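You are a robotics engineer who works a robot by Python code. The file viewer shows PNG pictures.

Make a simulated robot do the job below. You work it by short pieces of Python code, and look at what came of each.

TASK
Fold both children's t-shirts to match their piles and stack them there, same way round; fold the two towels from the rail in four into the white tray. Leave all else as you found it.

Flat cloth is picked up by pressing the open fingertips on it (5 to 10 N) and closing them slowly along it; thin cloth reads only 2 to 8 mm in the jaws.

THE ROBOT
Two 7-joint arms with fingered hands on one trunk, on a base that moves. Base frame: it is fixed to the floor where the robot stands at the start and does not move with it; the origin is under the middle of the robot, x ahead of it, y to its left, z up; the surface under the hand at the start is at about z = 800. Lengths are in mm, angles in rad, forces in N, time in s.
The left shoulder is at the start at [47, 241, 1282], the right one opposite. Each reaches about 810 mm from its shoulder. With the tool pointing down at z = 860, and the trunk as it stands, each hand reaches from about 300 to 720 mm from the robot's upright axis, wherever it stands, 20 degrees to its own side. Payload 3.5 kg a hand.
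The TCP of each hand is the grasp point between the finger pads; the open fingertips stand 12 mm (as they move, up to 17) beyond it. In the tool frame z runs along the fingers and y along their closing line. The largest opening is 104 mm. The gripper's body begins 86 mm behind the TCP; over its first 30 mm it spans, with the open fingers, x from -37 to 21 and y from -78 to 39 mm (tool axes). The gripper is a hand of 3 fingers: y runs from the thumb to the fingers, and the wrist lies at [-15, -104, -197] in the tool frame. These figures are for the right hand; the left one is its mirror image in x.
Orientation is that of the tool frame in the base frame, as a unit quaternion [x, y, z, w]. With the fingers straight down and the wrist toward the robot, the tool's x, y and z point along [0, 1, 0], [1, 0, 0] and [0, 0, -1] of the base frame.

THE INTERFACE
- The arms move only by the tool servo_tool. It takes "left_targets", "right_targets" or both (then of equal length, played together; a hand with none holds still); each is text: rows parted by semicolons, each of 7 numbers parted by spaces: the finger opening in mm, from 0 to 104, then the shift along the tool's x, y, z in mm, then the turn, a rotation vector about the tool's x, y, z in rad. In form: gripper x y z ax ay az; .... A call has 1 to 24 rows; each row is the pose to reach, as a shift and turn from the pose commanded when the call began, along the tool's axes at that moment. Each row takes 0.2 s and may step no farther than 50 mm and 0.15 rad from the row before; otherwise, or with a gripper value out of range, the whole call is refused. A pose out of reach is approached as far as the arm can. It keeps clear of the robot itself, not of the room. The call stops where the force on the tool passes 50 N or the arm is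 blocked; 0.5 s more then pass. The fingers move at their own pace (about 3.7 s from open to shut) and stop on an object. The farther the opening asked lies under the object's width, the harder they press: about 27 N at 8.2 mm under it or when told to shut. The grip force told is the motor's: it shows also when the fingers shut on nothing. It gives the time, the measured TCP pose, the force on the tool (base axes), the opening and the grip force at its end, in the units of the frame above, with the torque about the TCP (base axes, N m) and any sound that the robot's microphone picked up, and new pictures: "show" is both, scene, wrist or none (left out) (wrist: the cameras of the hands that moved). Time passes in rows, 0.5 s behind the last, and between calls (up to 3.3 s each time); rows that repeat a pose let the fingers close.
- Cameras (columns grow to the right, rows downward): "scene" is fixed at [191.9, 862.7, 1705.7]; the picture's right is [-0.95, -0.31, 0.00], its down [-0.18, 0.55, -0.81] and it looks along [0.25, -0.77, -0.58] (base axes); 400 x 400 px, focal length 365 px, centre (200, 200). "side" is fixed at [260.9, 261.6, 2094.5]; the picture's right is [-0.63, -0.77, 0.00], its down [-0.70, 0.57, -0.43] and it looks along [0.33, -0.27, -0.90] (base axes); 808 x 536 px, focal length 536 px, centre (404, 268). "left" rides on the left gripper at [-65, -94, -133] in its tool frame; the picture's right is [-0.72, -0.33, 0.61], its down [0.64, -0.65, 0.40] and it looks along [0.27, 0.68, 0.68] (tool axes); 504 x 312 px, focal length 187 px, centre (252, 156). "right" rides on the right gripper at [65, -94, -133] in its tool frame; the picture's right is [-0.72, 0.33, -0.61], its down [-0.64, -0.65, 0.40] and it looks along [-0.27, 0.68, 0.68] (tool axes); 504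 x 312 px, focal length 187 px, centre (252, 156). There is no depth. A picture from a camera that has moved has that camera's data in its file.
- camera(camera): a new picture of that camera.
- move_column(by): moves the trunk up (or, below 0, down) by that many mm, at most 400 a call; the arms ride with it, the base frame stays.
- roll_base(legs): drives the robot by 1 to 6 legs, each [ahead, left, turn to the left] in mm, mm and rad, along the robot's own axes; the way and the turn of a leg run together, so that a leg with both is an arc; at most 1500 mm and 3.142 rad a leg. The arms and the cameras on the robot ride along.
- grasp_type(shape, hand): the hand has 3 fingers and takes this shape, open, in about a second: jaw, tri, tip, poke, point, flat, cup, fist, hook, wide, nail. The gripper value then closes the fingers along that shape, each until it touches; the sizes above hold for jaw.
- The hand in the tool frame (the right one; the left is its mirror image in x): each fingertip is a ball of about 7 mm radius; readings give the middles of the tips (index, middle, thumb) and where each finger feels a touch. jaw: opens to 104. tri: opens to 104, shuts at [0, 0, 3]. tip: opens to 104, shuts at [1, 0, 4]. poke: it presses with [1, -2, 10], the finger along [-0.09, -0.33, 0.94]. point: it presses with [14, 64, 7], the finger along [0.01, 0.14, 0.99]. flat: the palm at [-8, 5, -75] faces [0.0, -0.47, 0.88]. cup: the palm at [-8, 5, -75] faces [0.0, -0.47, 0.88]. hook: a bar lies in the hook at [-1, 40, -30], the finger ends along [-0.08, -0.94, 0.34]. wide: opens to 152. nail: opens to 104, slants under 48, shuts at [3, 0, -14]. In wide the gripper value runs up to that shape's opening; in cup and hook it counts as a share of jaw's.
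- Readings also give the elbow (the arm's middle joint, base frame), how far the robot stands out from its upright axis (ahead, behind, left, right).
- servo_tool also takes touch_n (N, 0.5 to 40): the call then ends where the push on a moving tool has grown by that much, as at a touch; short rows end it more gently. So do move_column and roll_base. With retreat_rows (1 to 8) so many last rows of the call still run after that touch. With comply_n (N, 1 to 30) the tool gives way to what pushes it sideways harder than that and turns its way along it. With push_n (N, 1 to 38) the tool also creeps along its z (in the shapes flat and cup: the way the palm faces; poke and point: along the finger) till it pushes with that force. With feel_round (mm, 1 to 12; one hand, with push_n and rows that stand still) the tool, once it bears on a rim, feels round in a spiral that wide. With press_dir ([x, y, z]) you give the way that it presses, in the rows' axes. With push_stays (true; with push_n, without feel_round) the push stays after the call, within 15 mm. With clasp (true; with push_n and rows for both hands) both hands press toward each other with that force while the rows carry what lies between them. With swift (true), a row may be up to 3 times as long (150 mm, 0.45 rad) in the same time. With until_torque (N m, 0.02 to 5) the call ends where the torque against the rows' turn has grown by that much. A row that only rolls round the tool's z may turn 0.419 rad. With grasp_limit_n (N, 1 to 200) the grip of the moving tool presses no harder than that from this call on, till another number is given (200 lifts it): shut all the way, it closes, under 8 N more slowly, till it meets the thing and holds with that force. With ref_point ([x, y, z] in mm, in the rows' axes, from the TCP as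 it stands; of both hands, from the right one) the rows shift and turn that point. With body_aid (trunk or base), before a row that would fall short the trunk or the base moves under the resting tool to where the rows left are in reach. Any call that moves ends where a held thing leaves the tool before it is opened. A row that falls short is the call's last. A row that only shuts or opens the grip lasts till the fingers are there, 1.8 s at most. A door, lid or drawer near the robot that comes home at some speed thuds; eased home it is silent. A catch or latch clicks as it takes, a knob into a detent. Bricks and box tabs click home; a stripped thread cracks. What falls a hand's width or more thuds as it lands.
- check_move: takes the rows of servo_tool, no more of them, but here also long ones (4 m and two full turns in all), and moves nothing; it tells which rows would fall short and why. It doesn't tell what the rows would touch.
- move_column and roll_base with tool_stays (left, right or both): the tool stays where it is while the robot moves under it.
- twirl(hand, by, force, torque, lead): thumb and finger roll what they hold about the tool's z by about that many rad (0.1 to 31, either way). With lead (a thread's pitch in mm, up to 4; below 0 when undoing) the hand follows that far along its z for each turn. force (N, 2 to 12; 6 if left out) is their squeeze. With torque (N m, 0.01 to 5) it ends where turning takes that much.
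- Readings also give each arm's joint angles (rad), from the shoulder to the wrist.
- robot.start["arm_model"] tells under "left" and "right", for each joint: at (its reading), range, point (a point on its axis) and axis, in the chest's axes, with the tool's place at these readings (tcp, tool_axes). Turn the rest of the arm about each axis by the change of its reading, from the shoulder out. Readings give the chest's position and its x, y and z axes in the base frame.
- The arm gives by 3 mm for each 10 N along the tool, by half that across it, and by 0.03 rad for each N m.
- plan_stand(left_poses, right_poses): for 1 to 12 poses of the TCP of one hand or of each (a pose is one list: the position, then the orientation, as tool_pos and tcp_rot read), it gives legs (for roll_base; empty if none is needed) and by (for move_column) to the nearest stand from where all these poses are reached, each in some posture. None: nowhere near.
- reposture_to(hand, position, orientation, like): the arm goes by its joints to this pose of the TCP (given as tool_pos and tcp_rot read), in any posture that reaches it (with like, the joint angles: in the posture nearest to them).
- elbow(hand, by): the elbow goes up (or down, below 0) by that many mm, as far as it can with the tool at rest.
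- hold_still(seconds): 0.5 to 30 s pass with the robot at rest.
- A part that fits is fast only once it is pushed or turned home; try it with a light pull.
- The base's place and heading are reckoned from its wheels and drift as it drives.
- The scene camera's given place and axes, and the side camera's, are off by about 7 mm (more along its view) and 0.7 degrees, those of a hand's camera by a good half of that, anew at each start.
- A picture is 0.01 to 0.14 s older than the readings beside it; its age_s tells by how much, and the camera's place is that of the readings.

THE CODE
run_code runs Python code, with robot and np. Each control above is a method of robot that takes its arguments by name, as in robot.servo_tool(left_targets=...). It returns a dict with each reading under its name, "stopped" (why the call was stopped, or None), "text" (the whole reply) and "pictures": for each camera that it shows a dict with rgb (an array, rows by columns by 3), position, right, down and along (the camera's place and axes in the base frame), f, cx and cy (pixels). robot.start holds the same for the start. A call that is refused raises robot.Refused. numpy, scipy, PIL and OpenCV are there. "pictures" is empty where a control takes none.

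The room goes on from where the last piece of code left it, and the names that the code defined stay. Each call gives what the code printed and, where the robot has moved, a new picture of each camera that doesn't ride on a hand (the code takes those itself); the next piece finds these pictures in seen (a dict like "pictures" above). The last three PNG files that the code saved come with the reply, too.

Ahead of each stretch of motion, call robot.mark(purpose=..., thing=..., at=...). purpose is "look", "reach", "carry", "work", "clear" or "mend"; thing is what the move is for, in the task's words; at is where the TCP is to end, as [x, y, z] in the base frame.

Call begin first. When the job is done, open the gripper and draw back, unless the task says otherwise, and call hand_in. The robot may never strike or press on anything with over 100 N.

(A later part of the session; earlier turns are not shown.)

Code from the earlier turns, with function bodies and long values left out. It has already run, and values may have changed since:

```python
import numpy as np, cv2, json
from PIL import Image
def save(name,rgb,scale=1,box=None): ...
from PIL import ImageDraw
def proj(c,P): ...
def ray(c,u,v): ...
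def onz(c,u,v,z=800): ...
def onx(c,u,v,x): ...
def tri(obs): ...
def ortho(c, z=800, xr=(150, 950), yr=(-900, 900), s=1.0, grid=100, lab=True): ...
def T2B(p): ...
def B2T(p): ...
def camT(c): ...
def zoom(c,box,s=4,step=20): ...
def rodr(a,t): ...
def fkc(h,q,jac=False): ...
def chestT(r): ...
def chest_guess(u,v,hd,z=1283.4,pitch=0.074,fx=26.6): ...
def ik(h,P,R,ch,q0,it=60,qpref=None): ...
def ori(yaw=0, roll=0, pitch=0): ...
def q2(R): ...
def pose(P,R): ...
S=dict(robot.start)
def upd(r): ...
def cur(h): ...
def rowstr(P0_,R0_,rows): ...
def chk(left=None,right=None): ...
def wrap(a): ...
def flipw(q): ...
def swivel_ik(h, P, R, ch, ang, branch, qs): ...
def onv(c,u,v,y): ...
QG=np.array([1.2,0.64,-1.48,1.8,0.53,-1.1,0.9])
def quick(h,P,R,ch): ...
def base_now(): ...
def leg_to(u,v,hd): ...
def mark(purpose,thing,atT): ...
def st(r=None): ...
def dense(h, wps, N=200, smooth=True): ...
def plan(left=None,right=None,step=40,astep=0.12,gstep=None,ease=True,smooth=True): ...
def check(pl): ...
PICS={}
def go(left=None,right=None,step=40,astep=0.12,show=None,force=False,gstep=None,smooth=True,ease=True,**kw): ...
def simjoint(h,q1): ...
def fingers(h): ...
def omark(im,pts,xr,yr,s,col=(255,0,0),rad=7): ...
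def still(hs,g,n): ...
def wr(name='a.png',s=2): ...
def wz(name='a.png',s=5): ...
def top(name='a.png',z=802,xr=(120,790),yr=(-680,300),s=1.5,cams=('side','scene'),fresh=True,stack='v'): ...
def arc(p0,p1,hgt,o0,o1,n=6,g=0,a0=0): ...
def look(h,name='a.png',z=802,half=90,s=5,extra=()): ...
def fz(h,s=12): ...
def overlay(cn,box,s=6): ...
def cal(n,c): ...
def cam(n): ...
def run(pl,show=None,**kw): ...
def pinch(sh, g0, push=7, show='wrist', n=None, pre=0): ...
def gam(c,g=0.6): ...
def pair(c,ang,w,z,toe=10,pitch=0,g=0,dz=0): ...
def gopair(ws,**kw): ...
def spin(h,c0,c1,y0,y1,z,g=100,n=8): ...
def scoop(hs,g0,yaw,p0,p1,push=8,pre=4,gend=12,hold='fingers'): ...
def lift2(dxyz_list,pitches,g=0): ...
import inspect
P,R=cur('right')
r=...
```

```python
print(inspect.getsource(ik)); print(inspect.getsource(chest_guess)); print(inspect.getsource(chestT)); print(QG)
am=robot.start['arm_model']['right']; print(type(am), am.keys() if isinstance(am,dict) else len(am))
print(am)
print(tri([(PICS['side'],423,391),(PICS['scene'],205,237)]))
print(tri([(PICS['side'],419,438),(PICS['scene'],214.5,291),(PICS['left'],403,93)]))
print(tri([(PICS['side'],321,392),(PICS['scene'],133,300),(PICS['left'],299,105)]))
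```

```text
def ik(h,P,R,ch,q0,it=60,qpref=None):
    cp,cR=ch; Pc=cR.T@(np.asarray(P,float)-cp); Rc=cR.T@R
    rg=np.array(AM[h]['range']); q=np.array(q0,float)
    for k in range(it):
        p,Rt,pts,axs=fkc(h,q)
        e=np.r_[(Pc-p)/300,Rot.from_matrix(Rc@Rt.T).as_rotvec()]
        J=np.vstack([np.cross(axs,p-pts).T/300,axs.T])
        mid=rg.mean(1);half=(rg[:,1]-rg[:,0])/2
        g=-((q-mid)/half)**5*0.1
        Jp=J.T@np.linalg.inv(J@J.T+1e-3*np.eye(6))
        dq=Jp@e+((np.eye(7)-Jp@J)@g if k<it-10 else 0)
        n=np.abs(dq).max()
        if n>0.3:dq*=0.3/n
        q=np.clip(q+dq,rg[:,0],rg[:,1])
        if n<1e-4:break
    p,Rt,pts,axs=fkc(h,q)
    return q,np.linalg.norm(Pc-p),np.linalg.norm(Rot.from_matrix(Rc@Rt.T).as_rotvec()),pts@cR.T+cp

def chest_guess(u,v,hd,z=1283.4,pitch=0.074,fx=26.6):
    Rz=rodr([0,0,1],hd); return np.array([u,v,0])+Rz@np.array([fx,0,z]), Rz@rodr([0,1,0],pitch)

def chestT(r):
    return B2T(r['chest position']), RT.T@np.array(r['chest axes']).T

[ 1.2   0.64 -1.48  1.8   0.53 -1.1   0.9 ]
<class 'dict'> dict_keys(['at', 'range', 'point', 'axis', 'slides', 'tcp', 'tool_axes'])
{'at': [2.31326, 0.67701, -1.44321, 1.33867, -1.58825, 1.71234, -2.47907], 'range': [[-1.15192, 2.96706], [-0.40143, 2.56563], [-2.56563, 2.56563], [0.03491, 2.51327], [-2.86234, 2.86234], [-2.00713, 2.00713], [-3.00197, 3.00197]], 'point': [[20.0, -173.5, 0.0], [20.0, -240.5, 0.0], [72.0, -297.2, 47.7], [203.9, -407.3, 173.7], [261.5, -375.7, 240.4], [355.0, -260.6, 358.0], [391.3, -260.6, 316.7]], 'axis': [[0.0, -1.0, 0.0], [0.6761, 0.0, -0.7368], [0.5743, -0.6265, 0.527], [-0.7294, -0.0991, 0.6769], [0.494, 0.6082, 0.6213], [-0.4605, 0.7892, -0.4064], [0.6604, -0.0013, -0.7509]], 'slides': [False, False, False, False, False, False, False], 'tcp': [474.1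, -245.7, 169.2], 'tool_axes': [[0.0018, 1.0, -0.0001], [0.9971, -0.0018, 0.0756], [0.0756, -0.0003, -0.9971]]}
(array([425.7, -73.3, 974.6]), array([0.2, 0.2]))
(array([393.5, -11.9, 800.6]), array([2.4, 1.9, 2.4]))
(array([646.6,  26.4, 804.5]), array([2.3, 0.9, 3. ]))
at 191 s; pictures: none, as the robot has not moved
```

```python
print(chestT(S)[0], S['right_joint angles'])
for zc in (1284,1384):
  ch=chest_guess(-100.6,124.8,0,z=zc)
  for P in ([440,-150,1340],[420,-200,1360]):
    for o in ((-10,0,35),(-25,0,35),(-40,0,35),(-25,0,50),(-40,0,50),(-55,0,40)):
        q,e,a,pts=ik('right',P,ori(*o),ch,S['right_joint angles'])
        print(zc,P,o,q.round(2),round(e,1),round(a,3),'elb',pts[3].round())
```

```text
[ -38.26  128.2  1163.9 ] [1.566, 0.883, -0.904, 1.792, 1.203, -1.009, 0.351]
1284 [440, -150, 1340] (-10, 0, 35) [ 1.79  1.   -1.15  2.11  0.73 -1.53  1.12] 0.0 0.0 elb [ 127. -355. 1321.]
1284 [440, -150, 1340] (-25, 0, 35) [ 1.98  0.86 -1.4   2.06  0.68 -1.78  1.36] 0.0 0.0 elb [ 150. -326. 1360.]
1284 [440, -150, 1340] (-40, 0, 35) [ 2.22  0.69 -1.73  1.93  0.81 -1.91  1.64] 0.0 0.0 elb [ 159. -286. 1416.]
1284 [440, -150, 1340] (-25, 0, 50) [ 1.65  0.85 -1.18  2.22  0.22 -1.84  1.26] 0.0 0.0 elb [ 164. -326. 1295.]
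1284 [440, -150, 1340] (-40, 0, 50) [ 1.8   0.69 -1.38  2.07  0.19 -2.01  1.38] 24.0 0.109 elb [ 193. -285. 1327.]
1284 [440, -150, 1340] (-55, 0, 40) [ 2.4   0.44 -2.07  1.78  1.   -1.97  1.92] 0.0 0.0 elb [ 161. -223. 1467.]
1284 [420, -200, 1360] (-10, 0, 35) [ 1.78  1.14 -1.05  2.12  0.84 -1.48  1.  ] 0.0 0.0 elb [  90. -380. 1316.]
1284 [420, -200, 1360] (-25, 0, 35) [ 1.98  1.02 -1.3   2.1   0.73 -1.74  1.23] 0.0 0.0 elb [ 116. -357. 1349.]
1284 [420, -200, 1360] (-40, 0, 35) [ 2.21  0.86 -1.62  2.    0.77 -1.92  1.49] 0.0 0.0 elb [ 132. -325. 1398.]
1284 [420, -200, 1360] (-25, 0, 50) [ 1.69  1.04 -1.12  2.27  0.34 -1.74  1.23] 0.0 0.0 elb [ 120. -363. 1302.]
1284 [420, -200, 1360] (-40, 0, 50) [ 1.9   0.87 -1.4   2.16  0.3  -2.01  1.37] 6.3 0.029 elb [ 154. -328. 1341.]
1284 [420, -200, 1360] (-55, 0, 40) [ 2.44  0.63 -2.02  1.89  0.91 -2.    1.8 ] 0.0 0.0 elb [ 136. -273. 1458.]
1384 [440, -150, 1340] (-10, 0, 35) [ 1.42  1.06 -1.09  2.25  0.46 -1.47  1.23] 0.0 0.0 elb [ 115. -366. 1358.]
1384 [440, -150, 1340] (-25, 0, 35) [ 1.59  0.9  -1.29  2.2   0.39 -1.8   1.42] 0.0 0.0 elb [ 156. -334. 1380.]
1384 [440, -150, 1340] (-40, 0, 35) [ 1.89  0.73 -1.65  2.07  0.55 -1.99  1.73] 0.0 0.0 elb [ 182. -297. 1439.]
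1384 [440, -150, 1340] (-25, 0, 50) [ 1.15  0.82 -0.99  2.29 -0.16 -1.79  1.2 ] 0.0 0.0 elb [ 150. -319. 1290.]
1384 [440, -150, 1340] (-40, 0, 50) [ 0.91  0.4  -0.69  2.13 -0.65 -1.89  0.81] 0.0 0.0 elb [ 173. -217. 1209.]
1384 [440, -150, 1340] (-55, 0, 40) [ 2.16  0.47 -2.06  1.89  0.85 -2.01  2.11] 9.2 0.042 elb [ 196. -231. 1508.]
1384 [420, -200, 1360] (-10, 0, 35) [ 1.4   1.24 -0.98  2.28  0.6  -1.36  1.15] 0.0 0.0 elb [  66. -394. 1369.]
1384 [420, -200, 1360] (-25, 0, 35) [ 1.59  1.08 -1.2   2.27  0.48 -1.72  1.34] 0.0 0.0 elb [ 112. -369. 1384.]
1384 [420, -200, 1360] (-40, 0, 35) [ 1.84  0.92 -1.51  2.16  0.52 -1.97  1.58] 0.0 0.0 elb [ 147. -338. 1425.]
1384 [420, -200, 1360] (-25, 0, 50) [ 1.23  1.06 -1.    2.37  0.02 -1.71  1.29] 0.0 0.0 elb [ 107. -367. 1329.]
1384 [420, -200, 1360] (-40, 0, 50) [ 1.13  0.76 -0.88  2.25 -0.27 -2.01  1.08] 0.9 0.004 elb [ 158. -308. 1284.]
1384 [420, -200, 1360] (-55, 0, 40) [ 2.27  0.64 -2.11  2.02  0.83 -2.01  2.05] 1.7 0.008 elb [ 163. -277. 1520.]
at 191 s; pictures: none, as the robot has not moved
```

```python
mark('work','orange t-shirt',[450,-160,1350])
r=upd(robot.move_column(by=120)); st(r)
r=go(left=[(40,[335,200,1100],ori(-38,0,20)),(40,[330,90,1070],ori(-50,0,30))],right=[(0,[490,-110,1325],ori(3,0,30)),(0,[450,-160,1350],ori(-25,0,30))],step=35,astep=0.1,show='wrist')
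st(r)
```

```text
stopped: None | t 192.8 | []
  left [ 340.7  300.  1129.6] z [ 0.15 -0.07 -0.99] y [ 0.89 -0.41  0.17] open 41.1 gf 0.0 F [ 0.1 -0.9  0.4] q [ 1.18  1.03 -0.94  2.36  0.98 -1.32  0.81] elb [ 116.  614. 1218.]
  right [ 521.1  -59.2 1286.4] z [ 0.43  0.25 -0.87] y [0.75 0.43 0.5 ] open 1.5 gf 27.6 F [-0.7  0.3  0. ] q [ 1.33  0.69 -0.64  1.65  1.09 -1.15  0.18] elb [ 188. -290. 1227.]
stopped: None | t 196.2 | []
  left [ 329.4   90.5 1069.6] z [ 0.33 -0.38 -0.87] y [ 0.55 -0.66  0.5 ] open 41.1 gf 0.1 F [-0.4 -1.1 -0.2] q [ 0.94  0.57 -1.18  2.22  0.38 -0.91  0.72] elb [ 160.  509. 1116.]
  right [ 449.5 -160.4 1351.9] z [ 0.45 -0.21 -0.87] y [ 0.79 -0.36  0.5 ] open 1.5 gf 27.2 F [-0.1  0.1  0. ] q [ 1.57  0.69 -0.78  1.95  0.46 -1.97  0.94] elb [ 195. -289. 1284.]
at 197 s; pictures: scene, side
```

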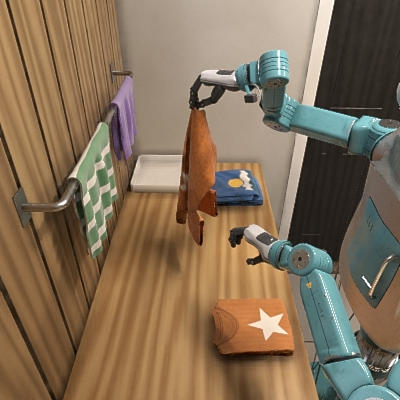

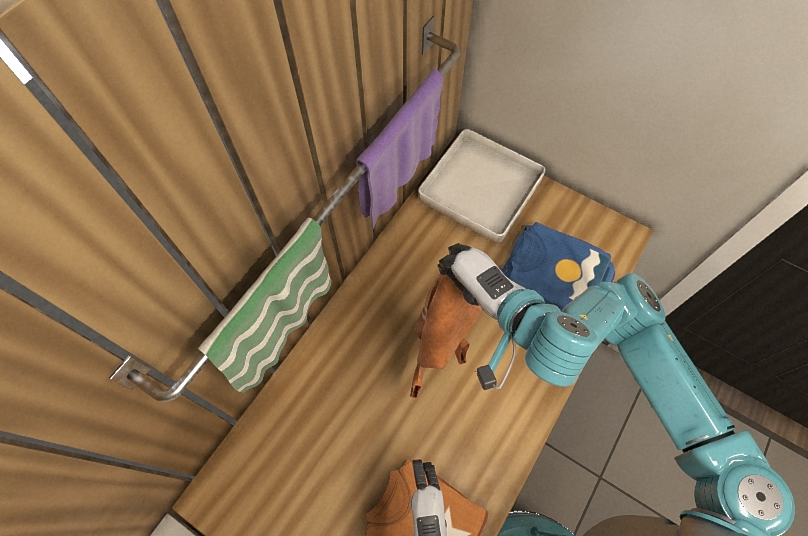

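```python
for n in ('side','scene','left','right'): cam(n)
wr('a.png',2); save('b.png',zoom(gam(PICS['side'],.8),(320,220,520,440),4.5,20)); save('c.png',zoom(gam(PICS['scene'],.8),(120,90,280,320),4.5,20))
```

```text
at 200 s; pictures: a.png, b.png, c.png
```

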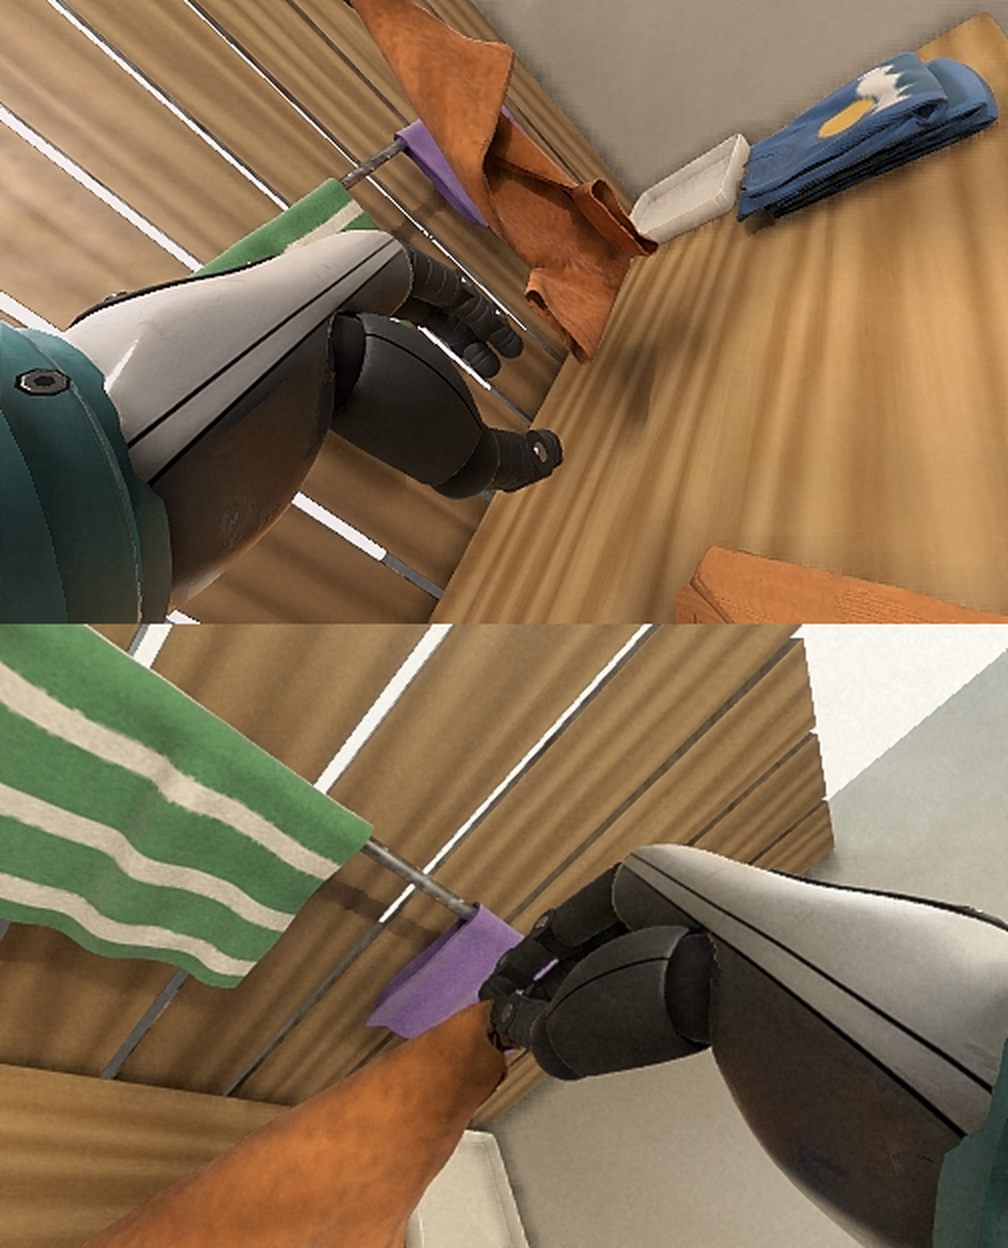

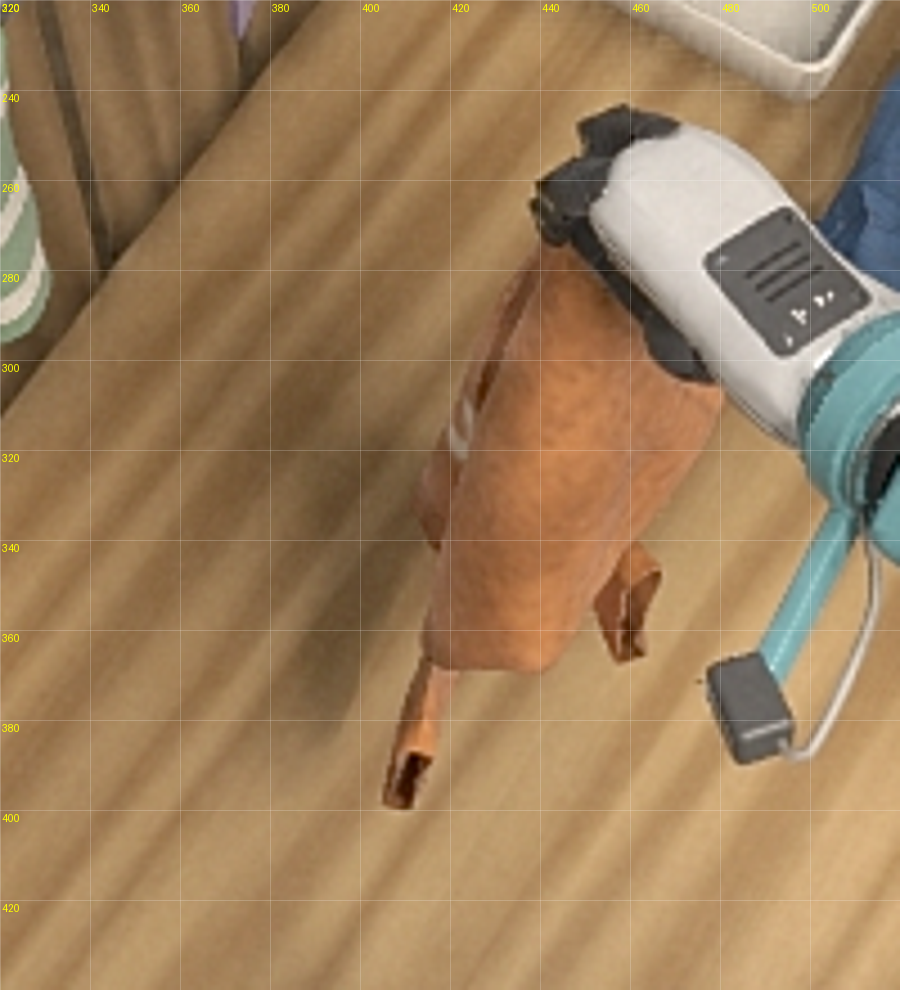

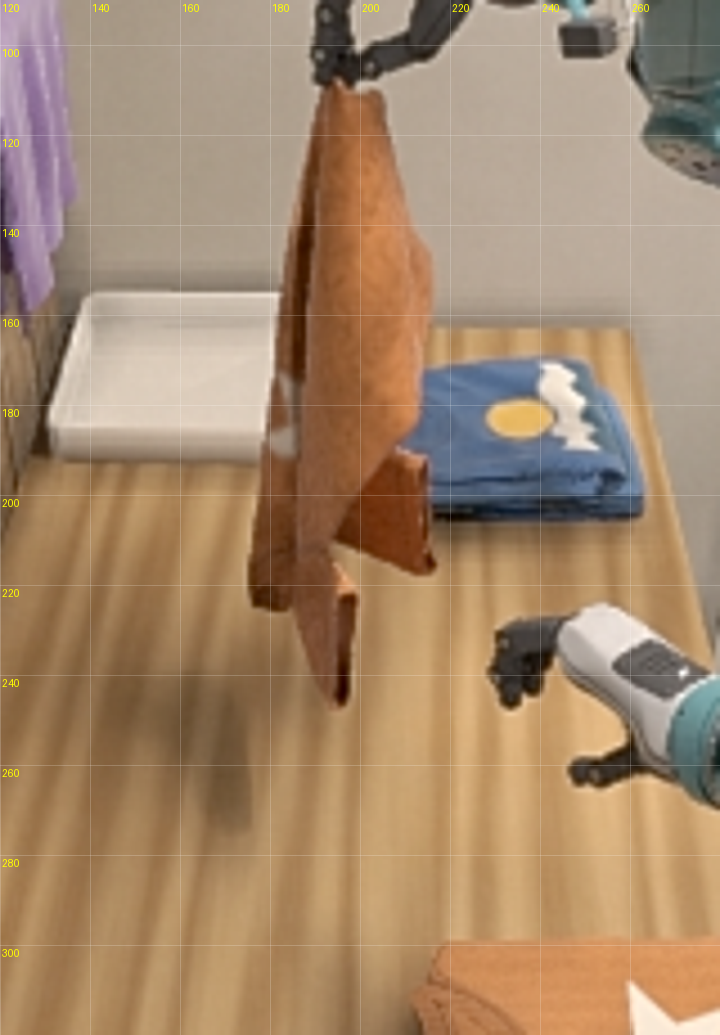

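```python
save('a.png',zoom(gam(PICS['left'],.7),(170,0,340,190),6,20))
print(tri([(PICS['side'],440,368),(PICS['scene'],212.5,183),(PICS['left'],255,22)]))
print(tri([(PICS['side'],409,399),(PICS['scene'],196,247),(PICS['left'],294,181)]))
print(tri([(PICS['side'],460,366),(PICS['scene'],216,217),(PICS['left'],329,122)]))
```

```text
(array([ 384.5,  -89.1, 1182.3]), array([21.9, 30.9, 50.8]))
(array([448.4, -44.8, 960.8]), array([5.9, 4.6, 1.6]))
(array([ 386.8, -158.5,  987.9]), array([1.2, 3.8, 4.1]))
at 200 s; pictures: a.png
```

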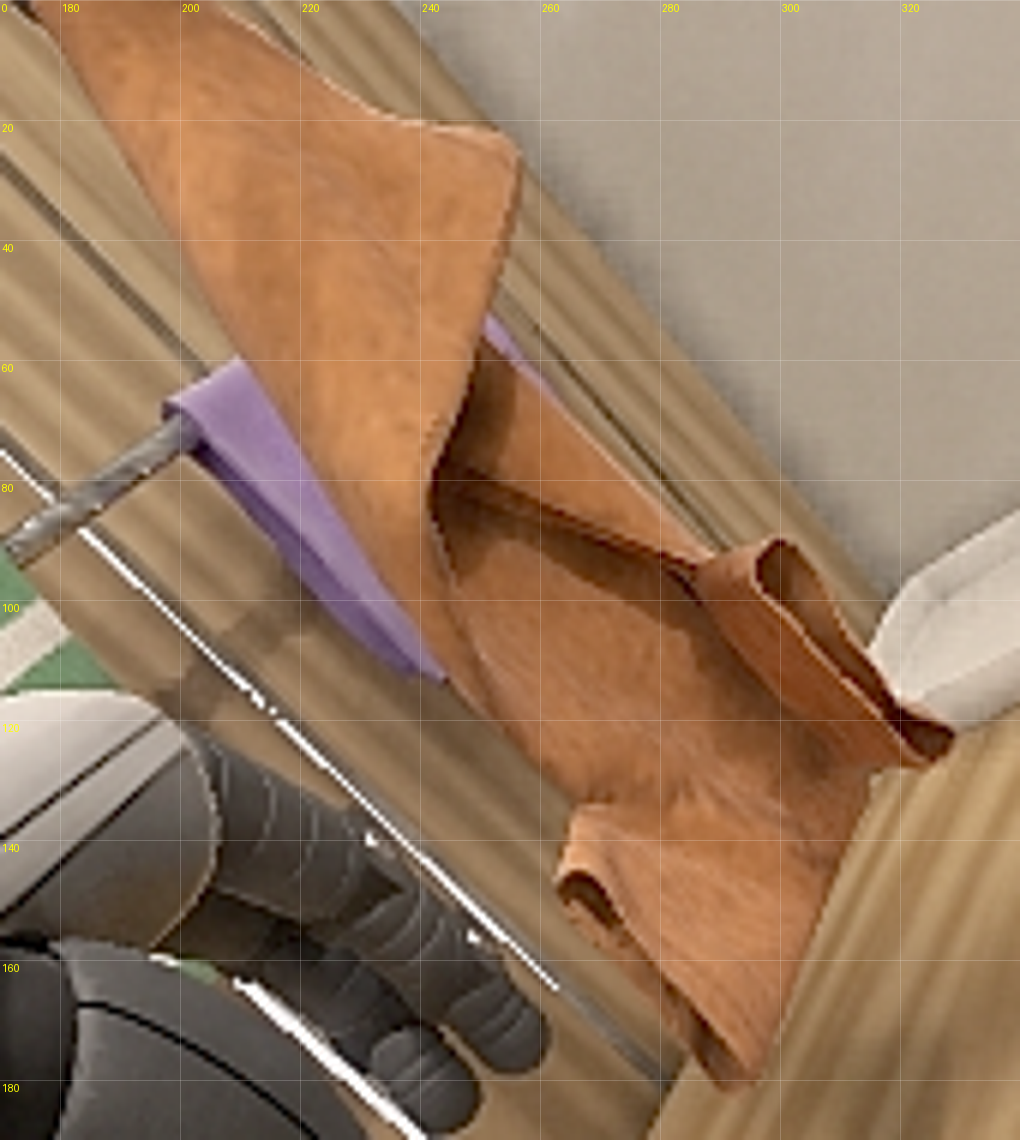

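```python
def epi(c1,uv,c2,box,s,ts=np.arange(150,700,25)):
    im=Image.fromarray(zoom(gam(c2,.7),box,s,20));D=ImageDraw.Draw(im)
    for q,col in zip(uv,[(255,0,0),(0,255,0),(0,128,255),(255,0,255)]):
        d=ray(c1,*q);d=d/np.linalg.norm(d)
        for t in ts:
            P=c1['position']+t*d;(u,v),z=proj(c2,P);x=(u-box[0])*s;y=(v-box[1])*s
            D.ellipse([x-2,y-2,x+2,y+2],fill=col)
            if t%50==0:D.text((x+4,y),str(t),fill=col)
    return np.array(im)
uvs=[(256,24),(233,19),(242,81),(251,52)]
save('a.png',epi(PICS['left'],uvs,PICS['side'],(400,240,520,410),6))
save('b.png',epi(PICS['left'],uvs,PICS['scene'],(160,90,260,260),6))
for q in uvs:
    d=ray(PICS['left'],*q);d/=np.linalg.norm(d);print(q,[(t,(PICS['left']['position']+t*d).round()) for t in (300,350,400)])
```

```text
(256, 24) [(300, array([ 333.,  -93., 1195.])), (350, array([ 358., -135., 1204.])), (400, array([ 383., -178., 1213.]))]
(233, 19) [(300, array([ 344.,  -79., 1219.])), (350, array([ 371., -119., 1232.])), (400, array([ 398., -159., 1245.]))]
(242, 81) [(300, array([ 386.,  -59., 1160.])), (350, array([ 420.,  -95., 1163.])), (400, array([ 454., -132., 1166.]))]
(251, 52) [(300, array([ 357.,  -80., 1177.])), (350, array([ 386., -120., 1183.])), (400, array([ 415., -161., 1190.]))]
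at 200 s; pictures: a.png, b.png
```

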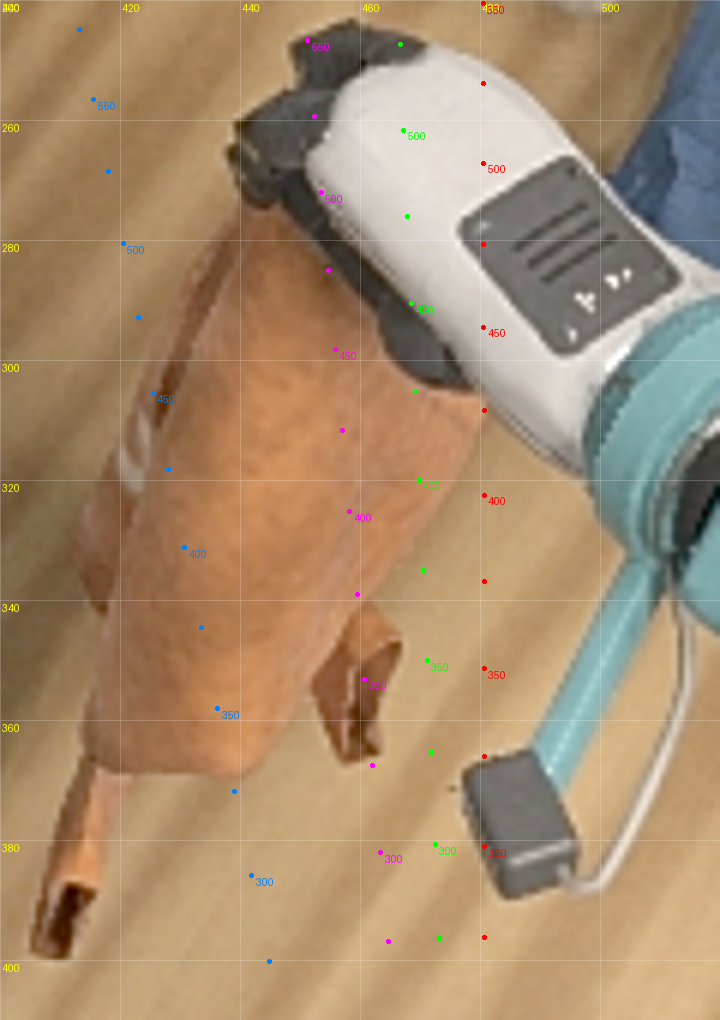

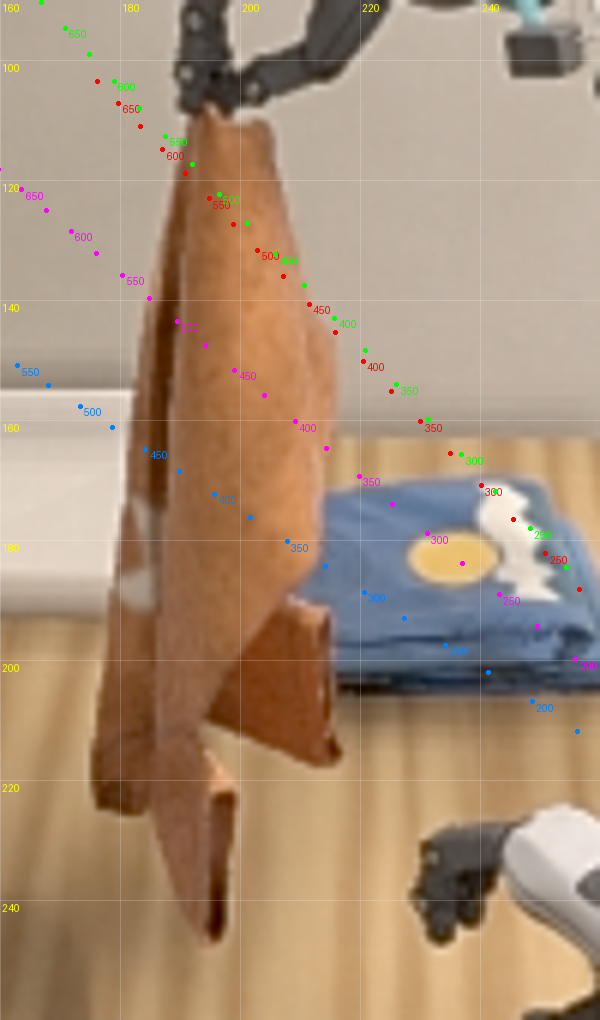

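```python
print('collar',tri([(PICS['side'],415,338),(PICS['scene'],178,224)]))
for bu,bv in ((-230,-170),(-230,-130),(-260,-170)):
  ch=chest_guess(bu,bv,0,z=1284); q=S['right_joint angles']
  for P,o in (([170,-195,1260],(10,0,15)),([170,-195,1260],(20,0,5)),([300,-195,1120],(10,0,10)),([480,-195,970],(5,0,10))):
        q,e,a,pts=ik('right',P,ori(*o),ch,q)
        print(bu,bv,P,o,q.round(2),round(e,1),round(a,3),'elb',pts[3].round())
ch=chest_guess(-80,-185,0,z=1284)
for P,o in (([640,-195,815],(5,0,10)),([640,-195,815],(5,0,20))):
    q,e,a,pts=ik('right',P,ori(*o),ch,q);print(P,o,q.round(2),round(e,1),round(a,3))
print([ (k,S[k]) for k in S if 'stand' in k or 'out' in k])
```

```text
collar (array([ 509.1, -172.2,  943.5]), array([3.6, 3.6]))
-230 -170 [170, -195, 1260] (10, 0, 15) [ 2.16  0.44 -1.5   2.24  1.22 -1.58  1.65] 0.0 0.0 elb [  63. -513. 1426.]
-230 -170 [170, -195, 1260] (20, 0, 5) [ 2.15  0.5  -1.48  2.11  1.41 -1.43  1.34] 0.0 0.0 elb [  59. -529. 1420.]
-230 -170 [300, -195, 1120] (10, 0, 10) [ 1.73  0.41 -1.62  1.86  0.83 -1.32  1.39] 0.0 0.0 elb [ 103. -506. 1305.]
-230 -170 [480, -195, 970] (5, 0, 10) [ 1.37 -0.11 -1.46  0.48  0.75 -0.72  0.81] 0.0 0.0 elb [ 103. -351. 1204.]
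-230 -130 [170, -195, 1260] (10, 0, 15) [ 2.13  0.59 -1.45  2.33  1.22 -1.58  1.58] 0.0 0.0 elb [  52. -514. 1409.]
-230 -130 [170, -195, 1260] (20, 0, 5) [ 2.13  0.64 -1.45  2.19  1.43 -1.43  1.27] 0.0 0.0 elb [  45. -527. 1406.]
-230 -130 [300, -195, 1120] (10, 0, 10) [ 1.7   0.54 -1.59  1.93  0.83 -1.31  1.33] 0.0 0.0 elb [  89. -502. 1297.]
-230 -130 [480, -195, 970] (5, 0, 10) [ 1.35  0.06 -1.45  0.69  0.72 -0.76  0.84] 0.0 0.0 elb [ 107. -361. 1198.]
-260 -170 [170, -195, 1260] (10, 0, 15) [ 2.07  0.44 -1.46  2.16  1.15 -1.58  1.55] 0.0 0.0 elb [  44. -515. 1404.]
-260 -170 [170, -195, 1260] (20, 0, 5) [ 2.1   0.49 -1.48  2.02  1.38 -1.41  1.25] 0.0 0.0 elb [  37. -527. 1408.]
-260 -170 [300, -195, 1120] (10, 0, 10) [ 1.69  0.39 -1.59  1.73  0.84 -1.28  1.29] 0.0 0.0 elb [  76. -498. 1296.]
-260 -170 [480, -195, 970] (5, 0, 10) [ 1.38 -0.29 -1.87  0.03  1.41 -0.55  0.5 ] 35.6 0.023 elb [  56. -298. 1200.]
[640, -195, 815] (5, 0, 10) [ 1.12 -0.31 -2.27  0.03  1.43 -0.3   0.83] 67.1 0.048
[640, -195, 815] (5, 0, 20) [ 1.1  -0.3  -2.54  0.04  0.9  -0.23  1.76] 50.1 0.164
[('stands out', [570.0, 240.0, 450.0, 490.0]), ("left joints allow a turn about the tool's z of", [0.698, -1.396]), ("right joints allow a turn about the tool's z of", [2.269, -2.793]), ('right hand out of reach, approached as far as the arm can', 'row 6 (row 6: the arm is stretched; short by 0.0 mm and 0.0 rad)')]
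at 200 s; pictures: none, as the robot has not moved
```

```python
mark('carry','orange t-shirt',[170,-195,1235])
r=upd(robot.roll_base(legs=[leg_to(-230,-185,0)])); st(r); print(base_now())
r=go(left=[(40,[200,0,1090],ori(-35,0,22)),(40,[190,130,1070],ori(-25,0,15))],right=[(0,[235,-310,1330],ori(-5,0,22)),(0,[165,-195,1250],ori(8,0,15))],step=35,astep=0.1,show='wrist')
st(r)
```

```text
stopped: None | t 203.0 | []
  left [ 199.7 -219.9 1069.9] z [ 0.33 -0.38 -0.87] y [ 0.56 -0.66  0.5 ] open 41.1 gf 0.0 F [-0.1 -1.6  0. ] q [ 0.94  0.57 -1.18  2.22  0.38 -0.91  0.72] elb [  30.  199. 1116.]
  right [ 320.7 -470.8 1351.9] z [ 0.46 -0.21 -0.87] y [ 0.79 -0.36  0.5 ] open 1.5 gf 27.0 F [-0.2 -0.   0. ] q [ 1.57  0.69 -0.78  1.95  0.46 -1.97  0.94] elb [  67. -599. 1284.]
(np.float64(-227.22686998758226), np.float64(-181.88512736242723), np.float64(-0.0011592653589793112))
stopped: None | t 206.5 | []
  left [ 189.6  130.9 1069.1] z [ 0.24 -0.11 -0.97] y [ 0.87 -0.41  0.26] open 41.1 gf 0.0 F [ 0.2 -0.8  0.6] q [ 0.87  1.65 -1.02  2.31  1.05 -0.51  0.52] elb [-170.  360. 1292.]
  right [ 164.8 -194.1 1249.8] z [ 0.26  0.03 -0.97] y [0.96 0.13 0.26] open 1.3 gf 27.4 F [-0.1 -0.1 -0.4] q [ 2.04  0.35 -1.4   2.24  1.15 -1.75  1.7 ] elb [  89. -499. 1399.]
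at 207 s; pictures: scene, side
```

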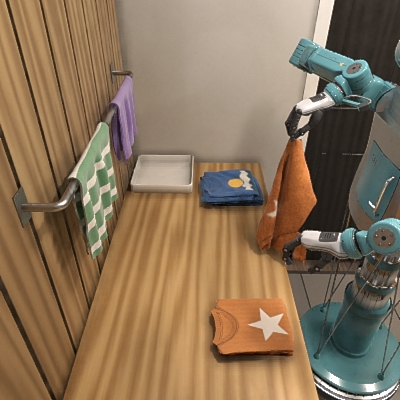

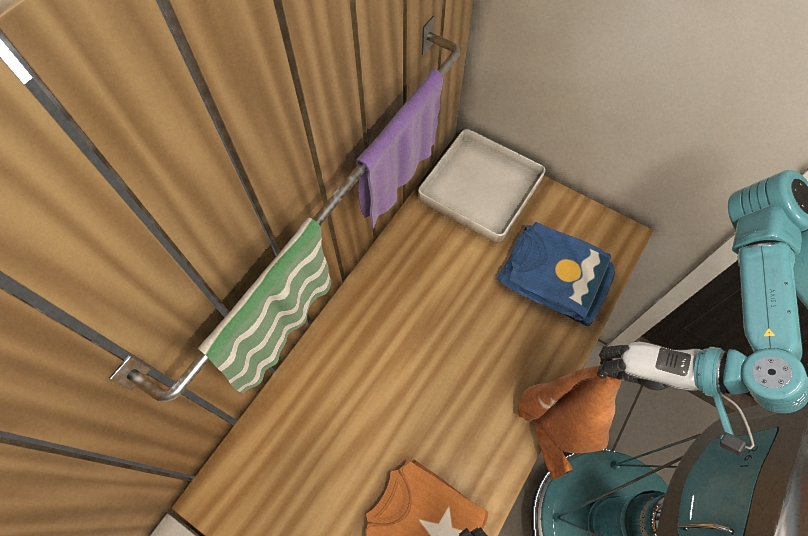

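```python
for n in ('side','scene','left','right'): cam(n)
wr('a.png',2); save('b.png',zoom(gam(PICS['side'],.8),(460,250,680,480),4.5,20)); save('c.png',zoom(gam(PICS['scene'],.8),(200,100,360,300),4.5,20))
```

```text
at 210 s; pictures: a.png, b.png, c.png
```

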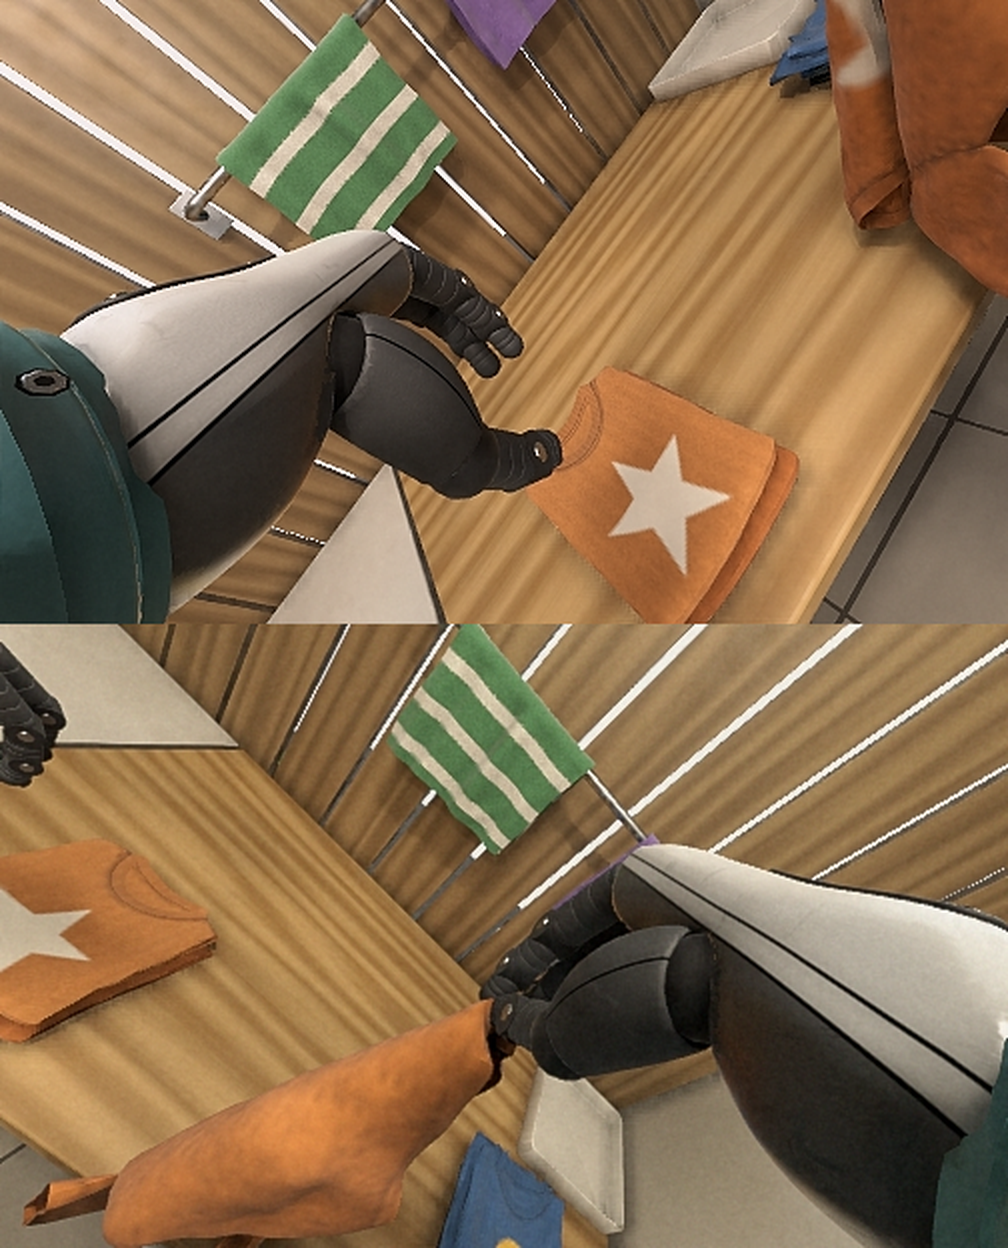

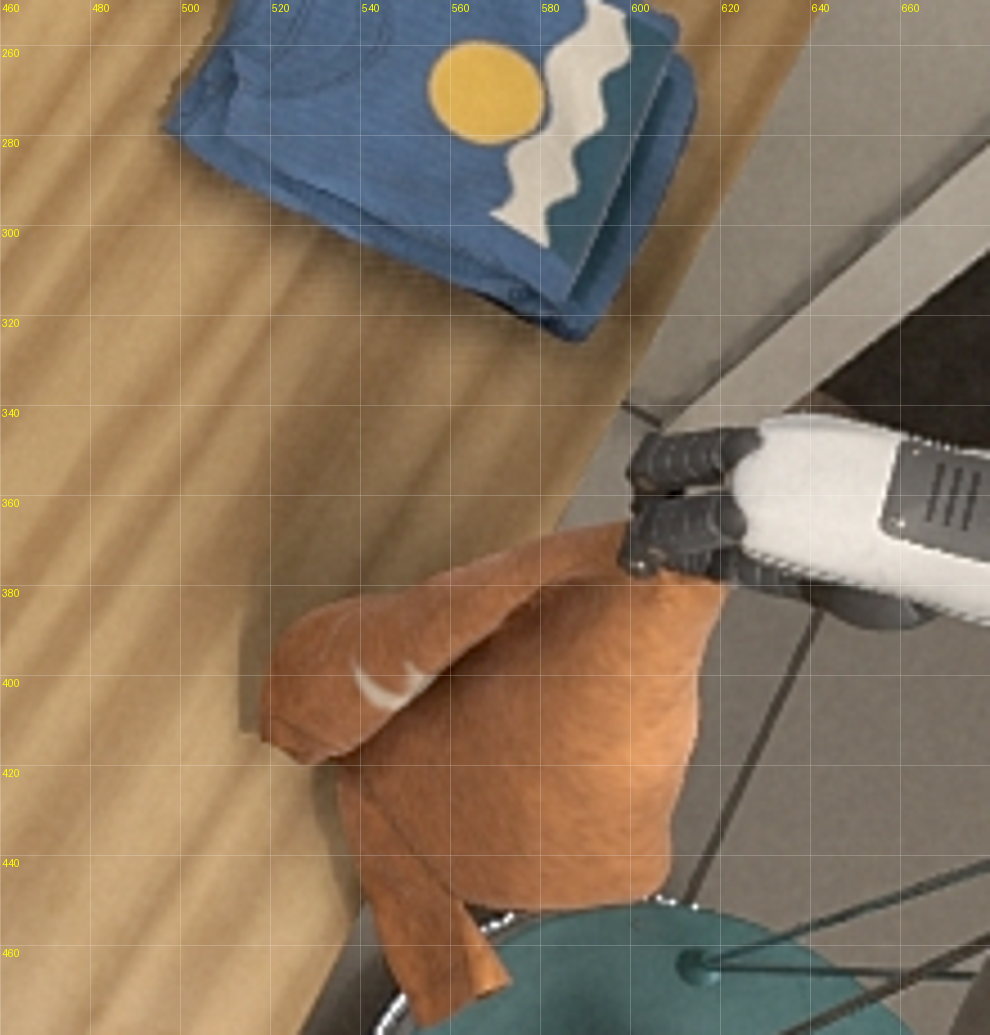

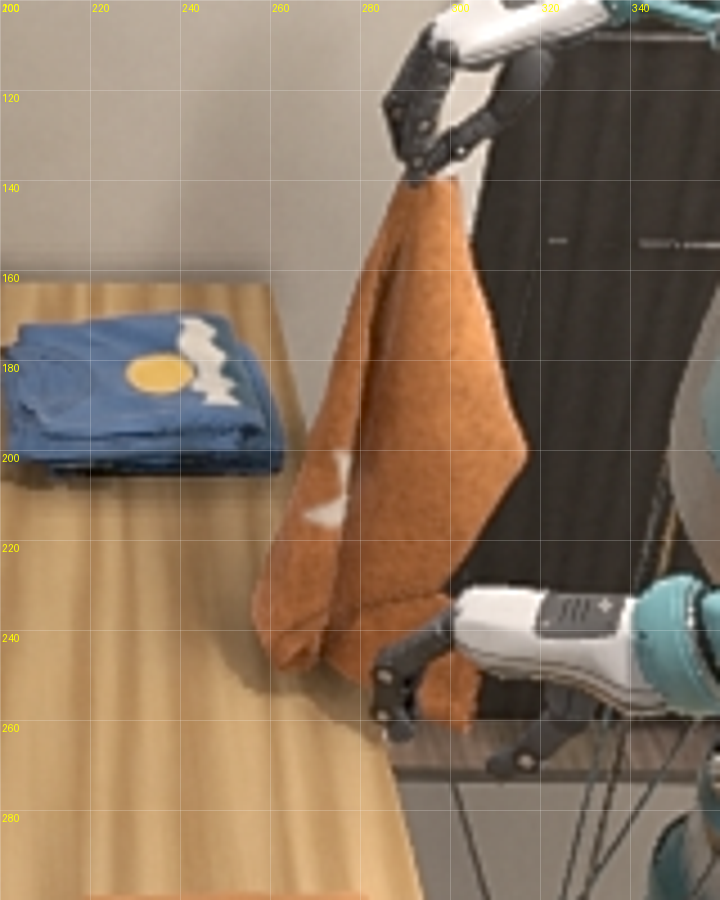

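```python
r=go(right=[(0,[195,-195,1180],ori(8,0,13)),(0,[310,-197,1075],ori(6,0,12)),(0,[455,-200,985],ori(5,0,12))],step=30,show='wrist')
st(r); save('b.png',zoom(gam(cam('side'),.8),(380,240,640,500),4,20)); save('c.png',zoom(gam(cam('scene'),.8),(130,130,330,310),4.5,20))
```

```text
stopped: None | t 214.1 | []
  left [ 189.6  130.4 1069.6] z [ 0.23 -0.11 -0.97] y [ 0.88 -0.41  0.26] open 41.1 gf 0.2 F [ 0.4 -0.8  0.4] q [ 0.87  1.65 -1.02  2.31  1.05 -0.51  0.52] elb [-170.  360. 1292.]
  right [ 453.8 -199.2  983.9] z [ 0.2   0.02 -0.98] y [0.98 0.09 0.2 ] open 1.3 gf 26.8 F [-0.6  0.3  0.1] q [ 1.49  0.06 -1.78  0.91  0.77 -0.81  1.21] elb [ 118. -414. 1230.]
at 215 s; pictures: scene, side, b.png, c.png
```

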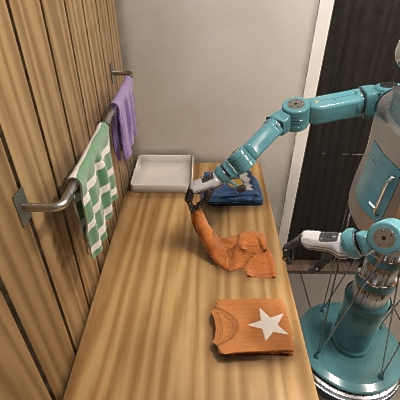

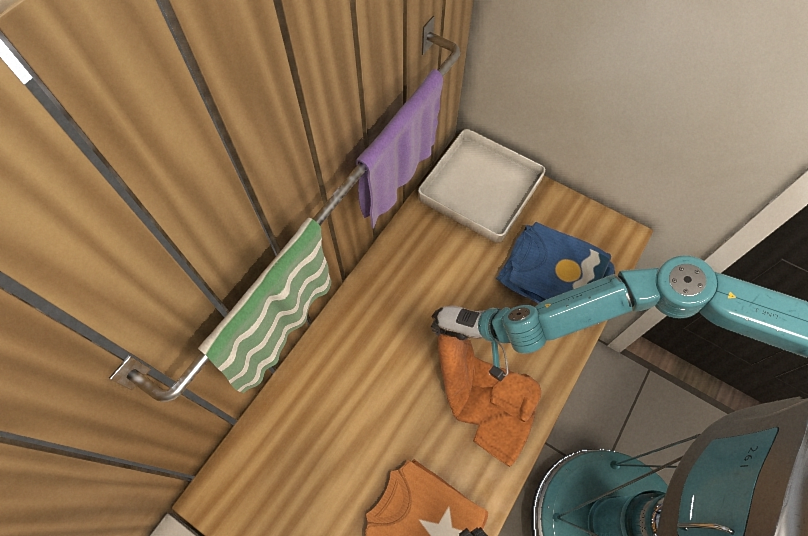

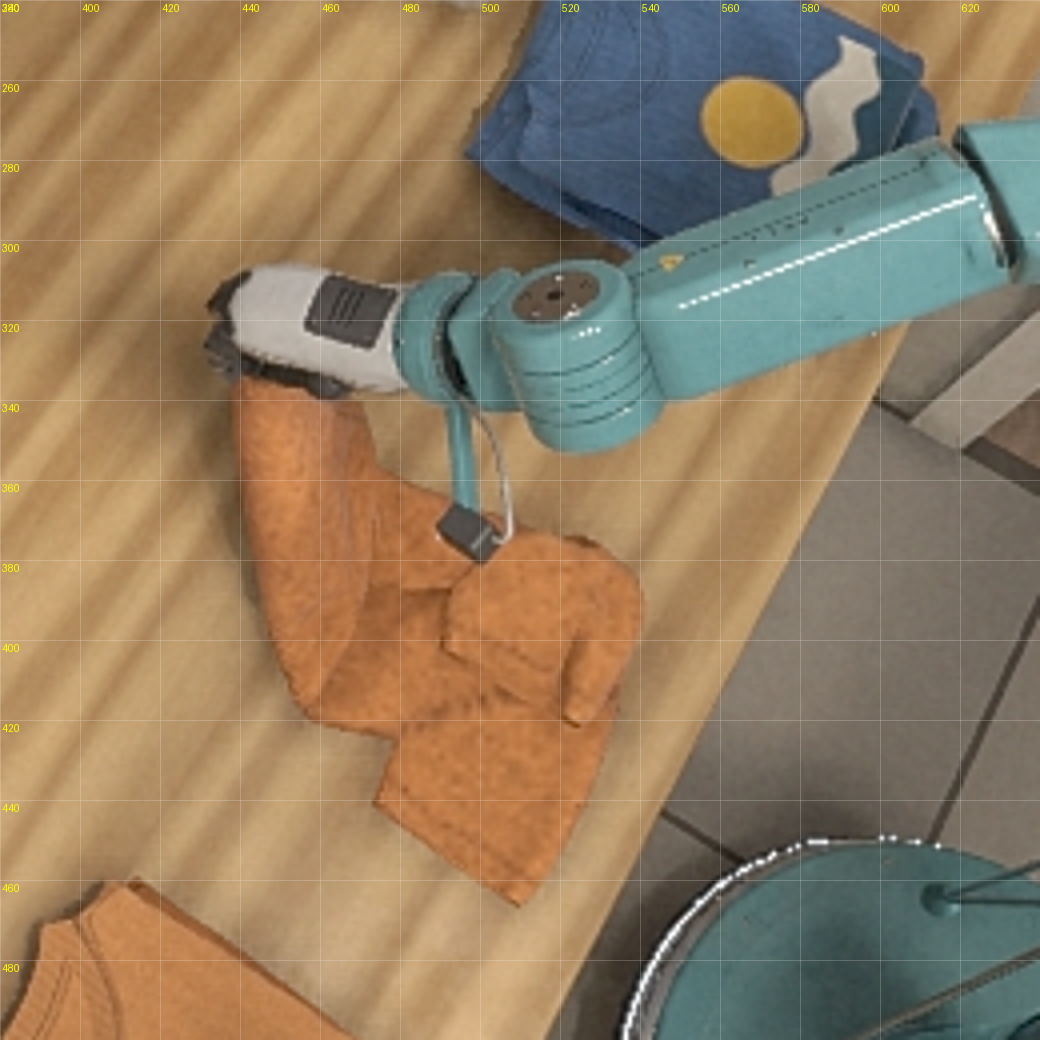

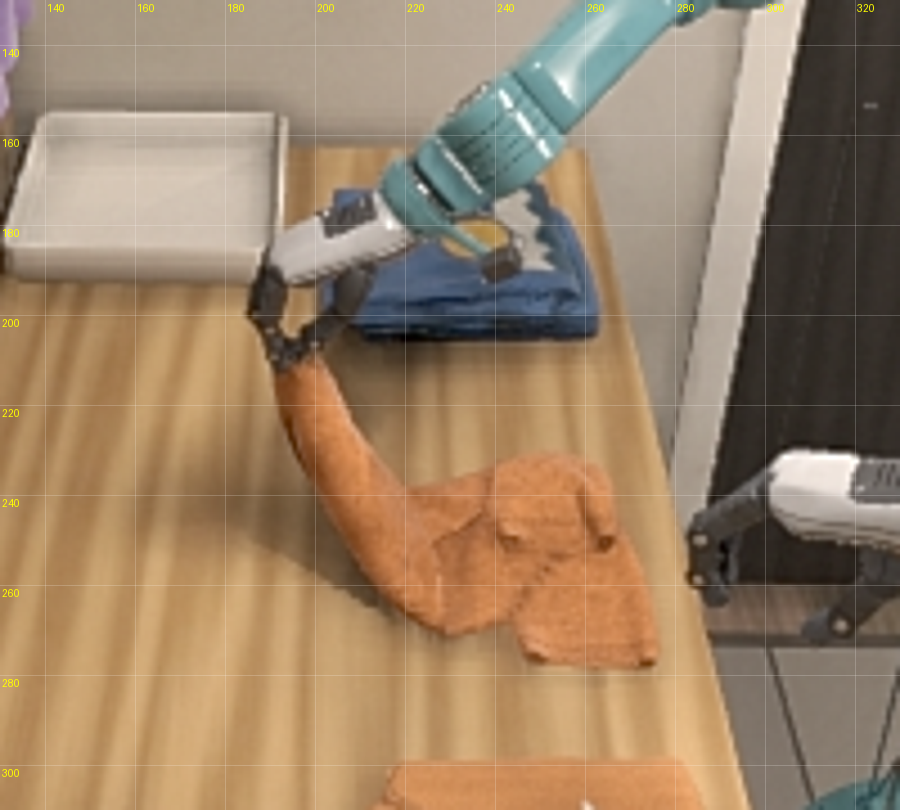

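```python
cam('left');cam('right')
save('a.png',np.vstack([gam(PICS['left'],.8)['rgb'],gam(PICS['right'],.8)['rgb']]),2.4)
top('b.png',z=805,xr=(120,560),yr=(-400,60),s=2,stack='h')
```

```text
at 215 s; pictures: a.png, b.png
```

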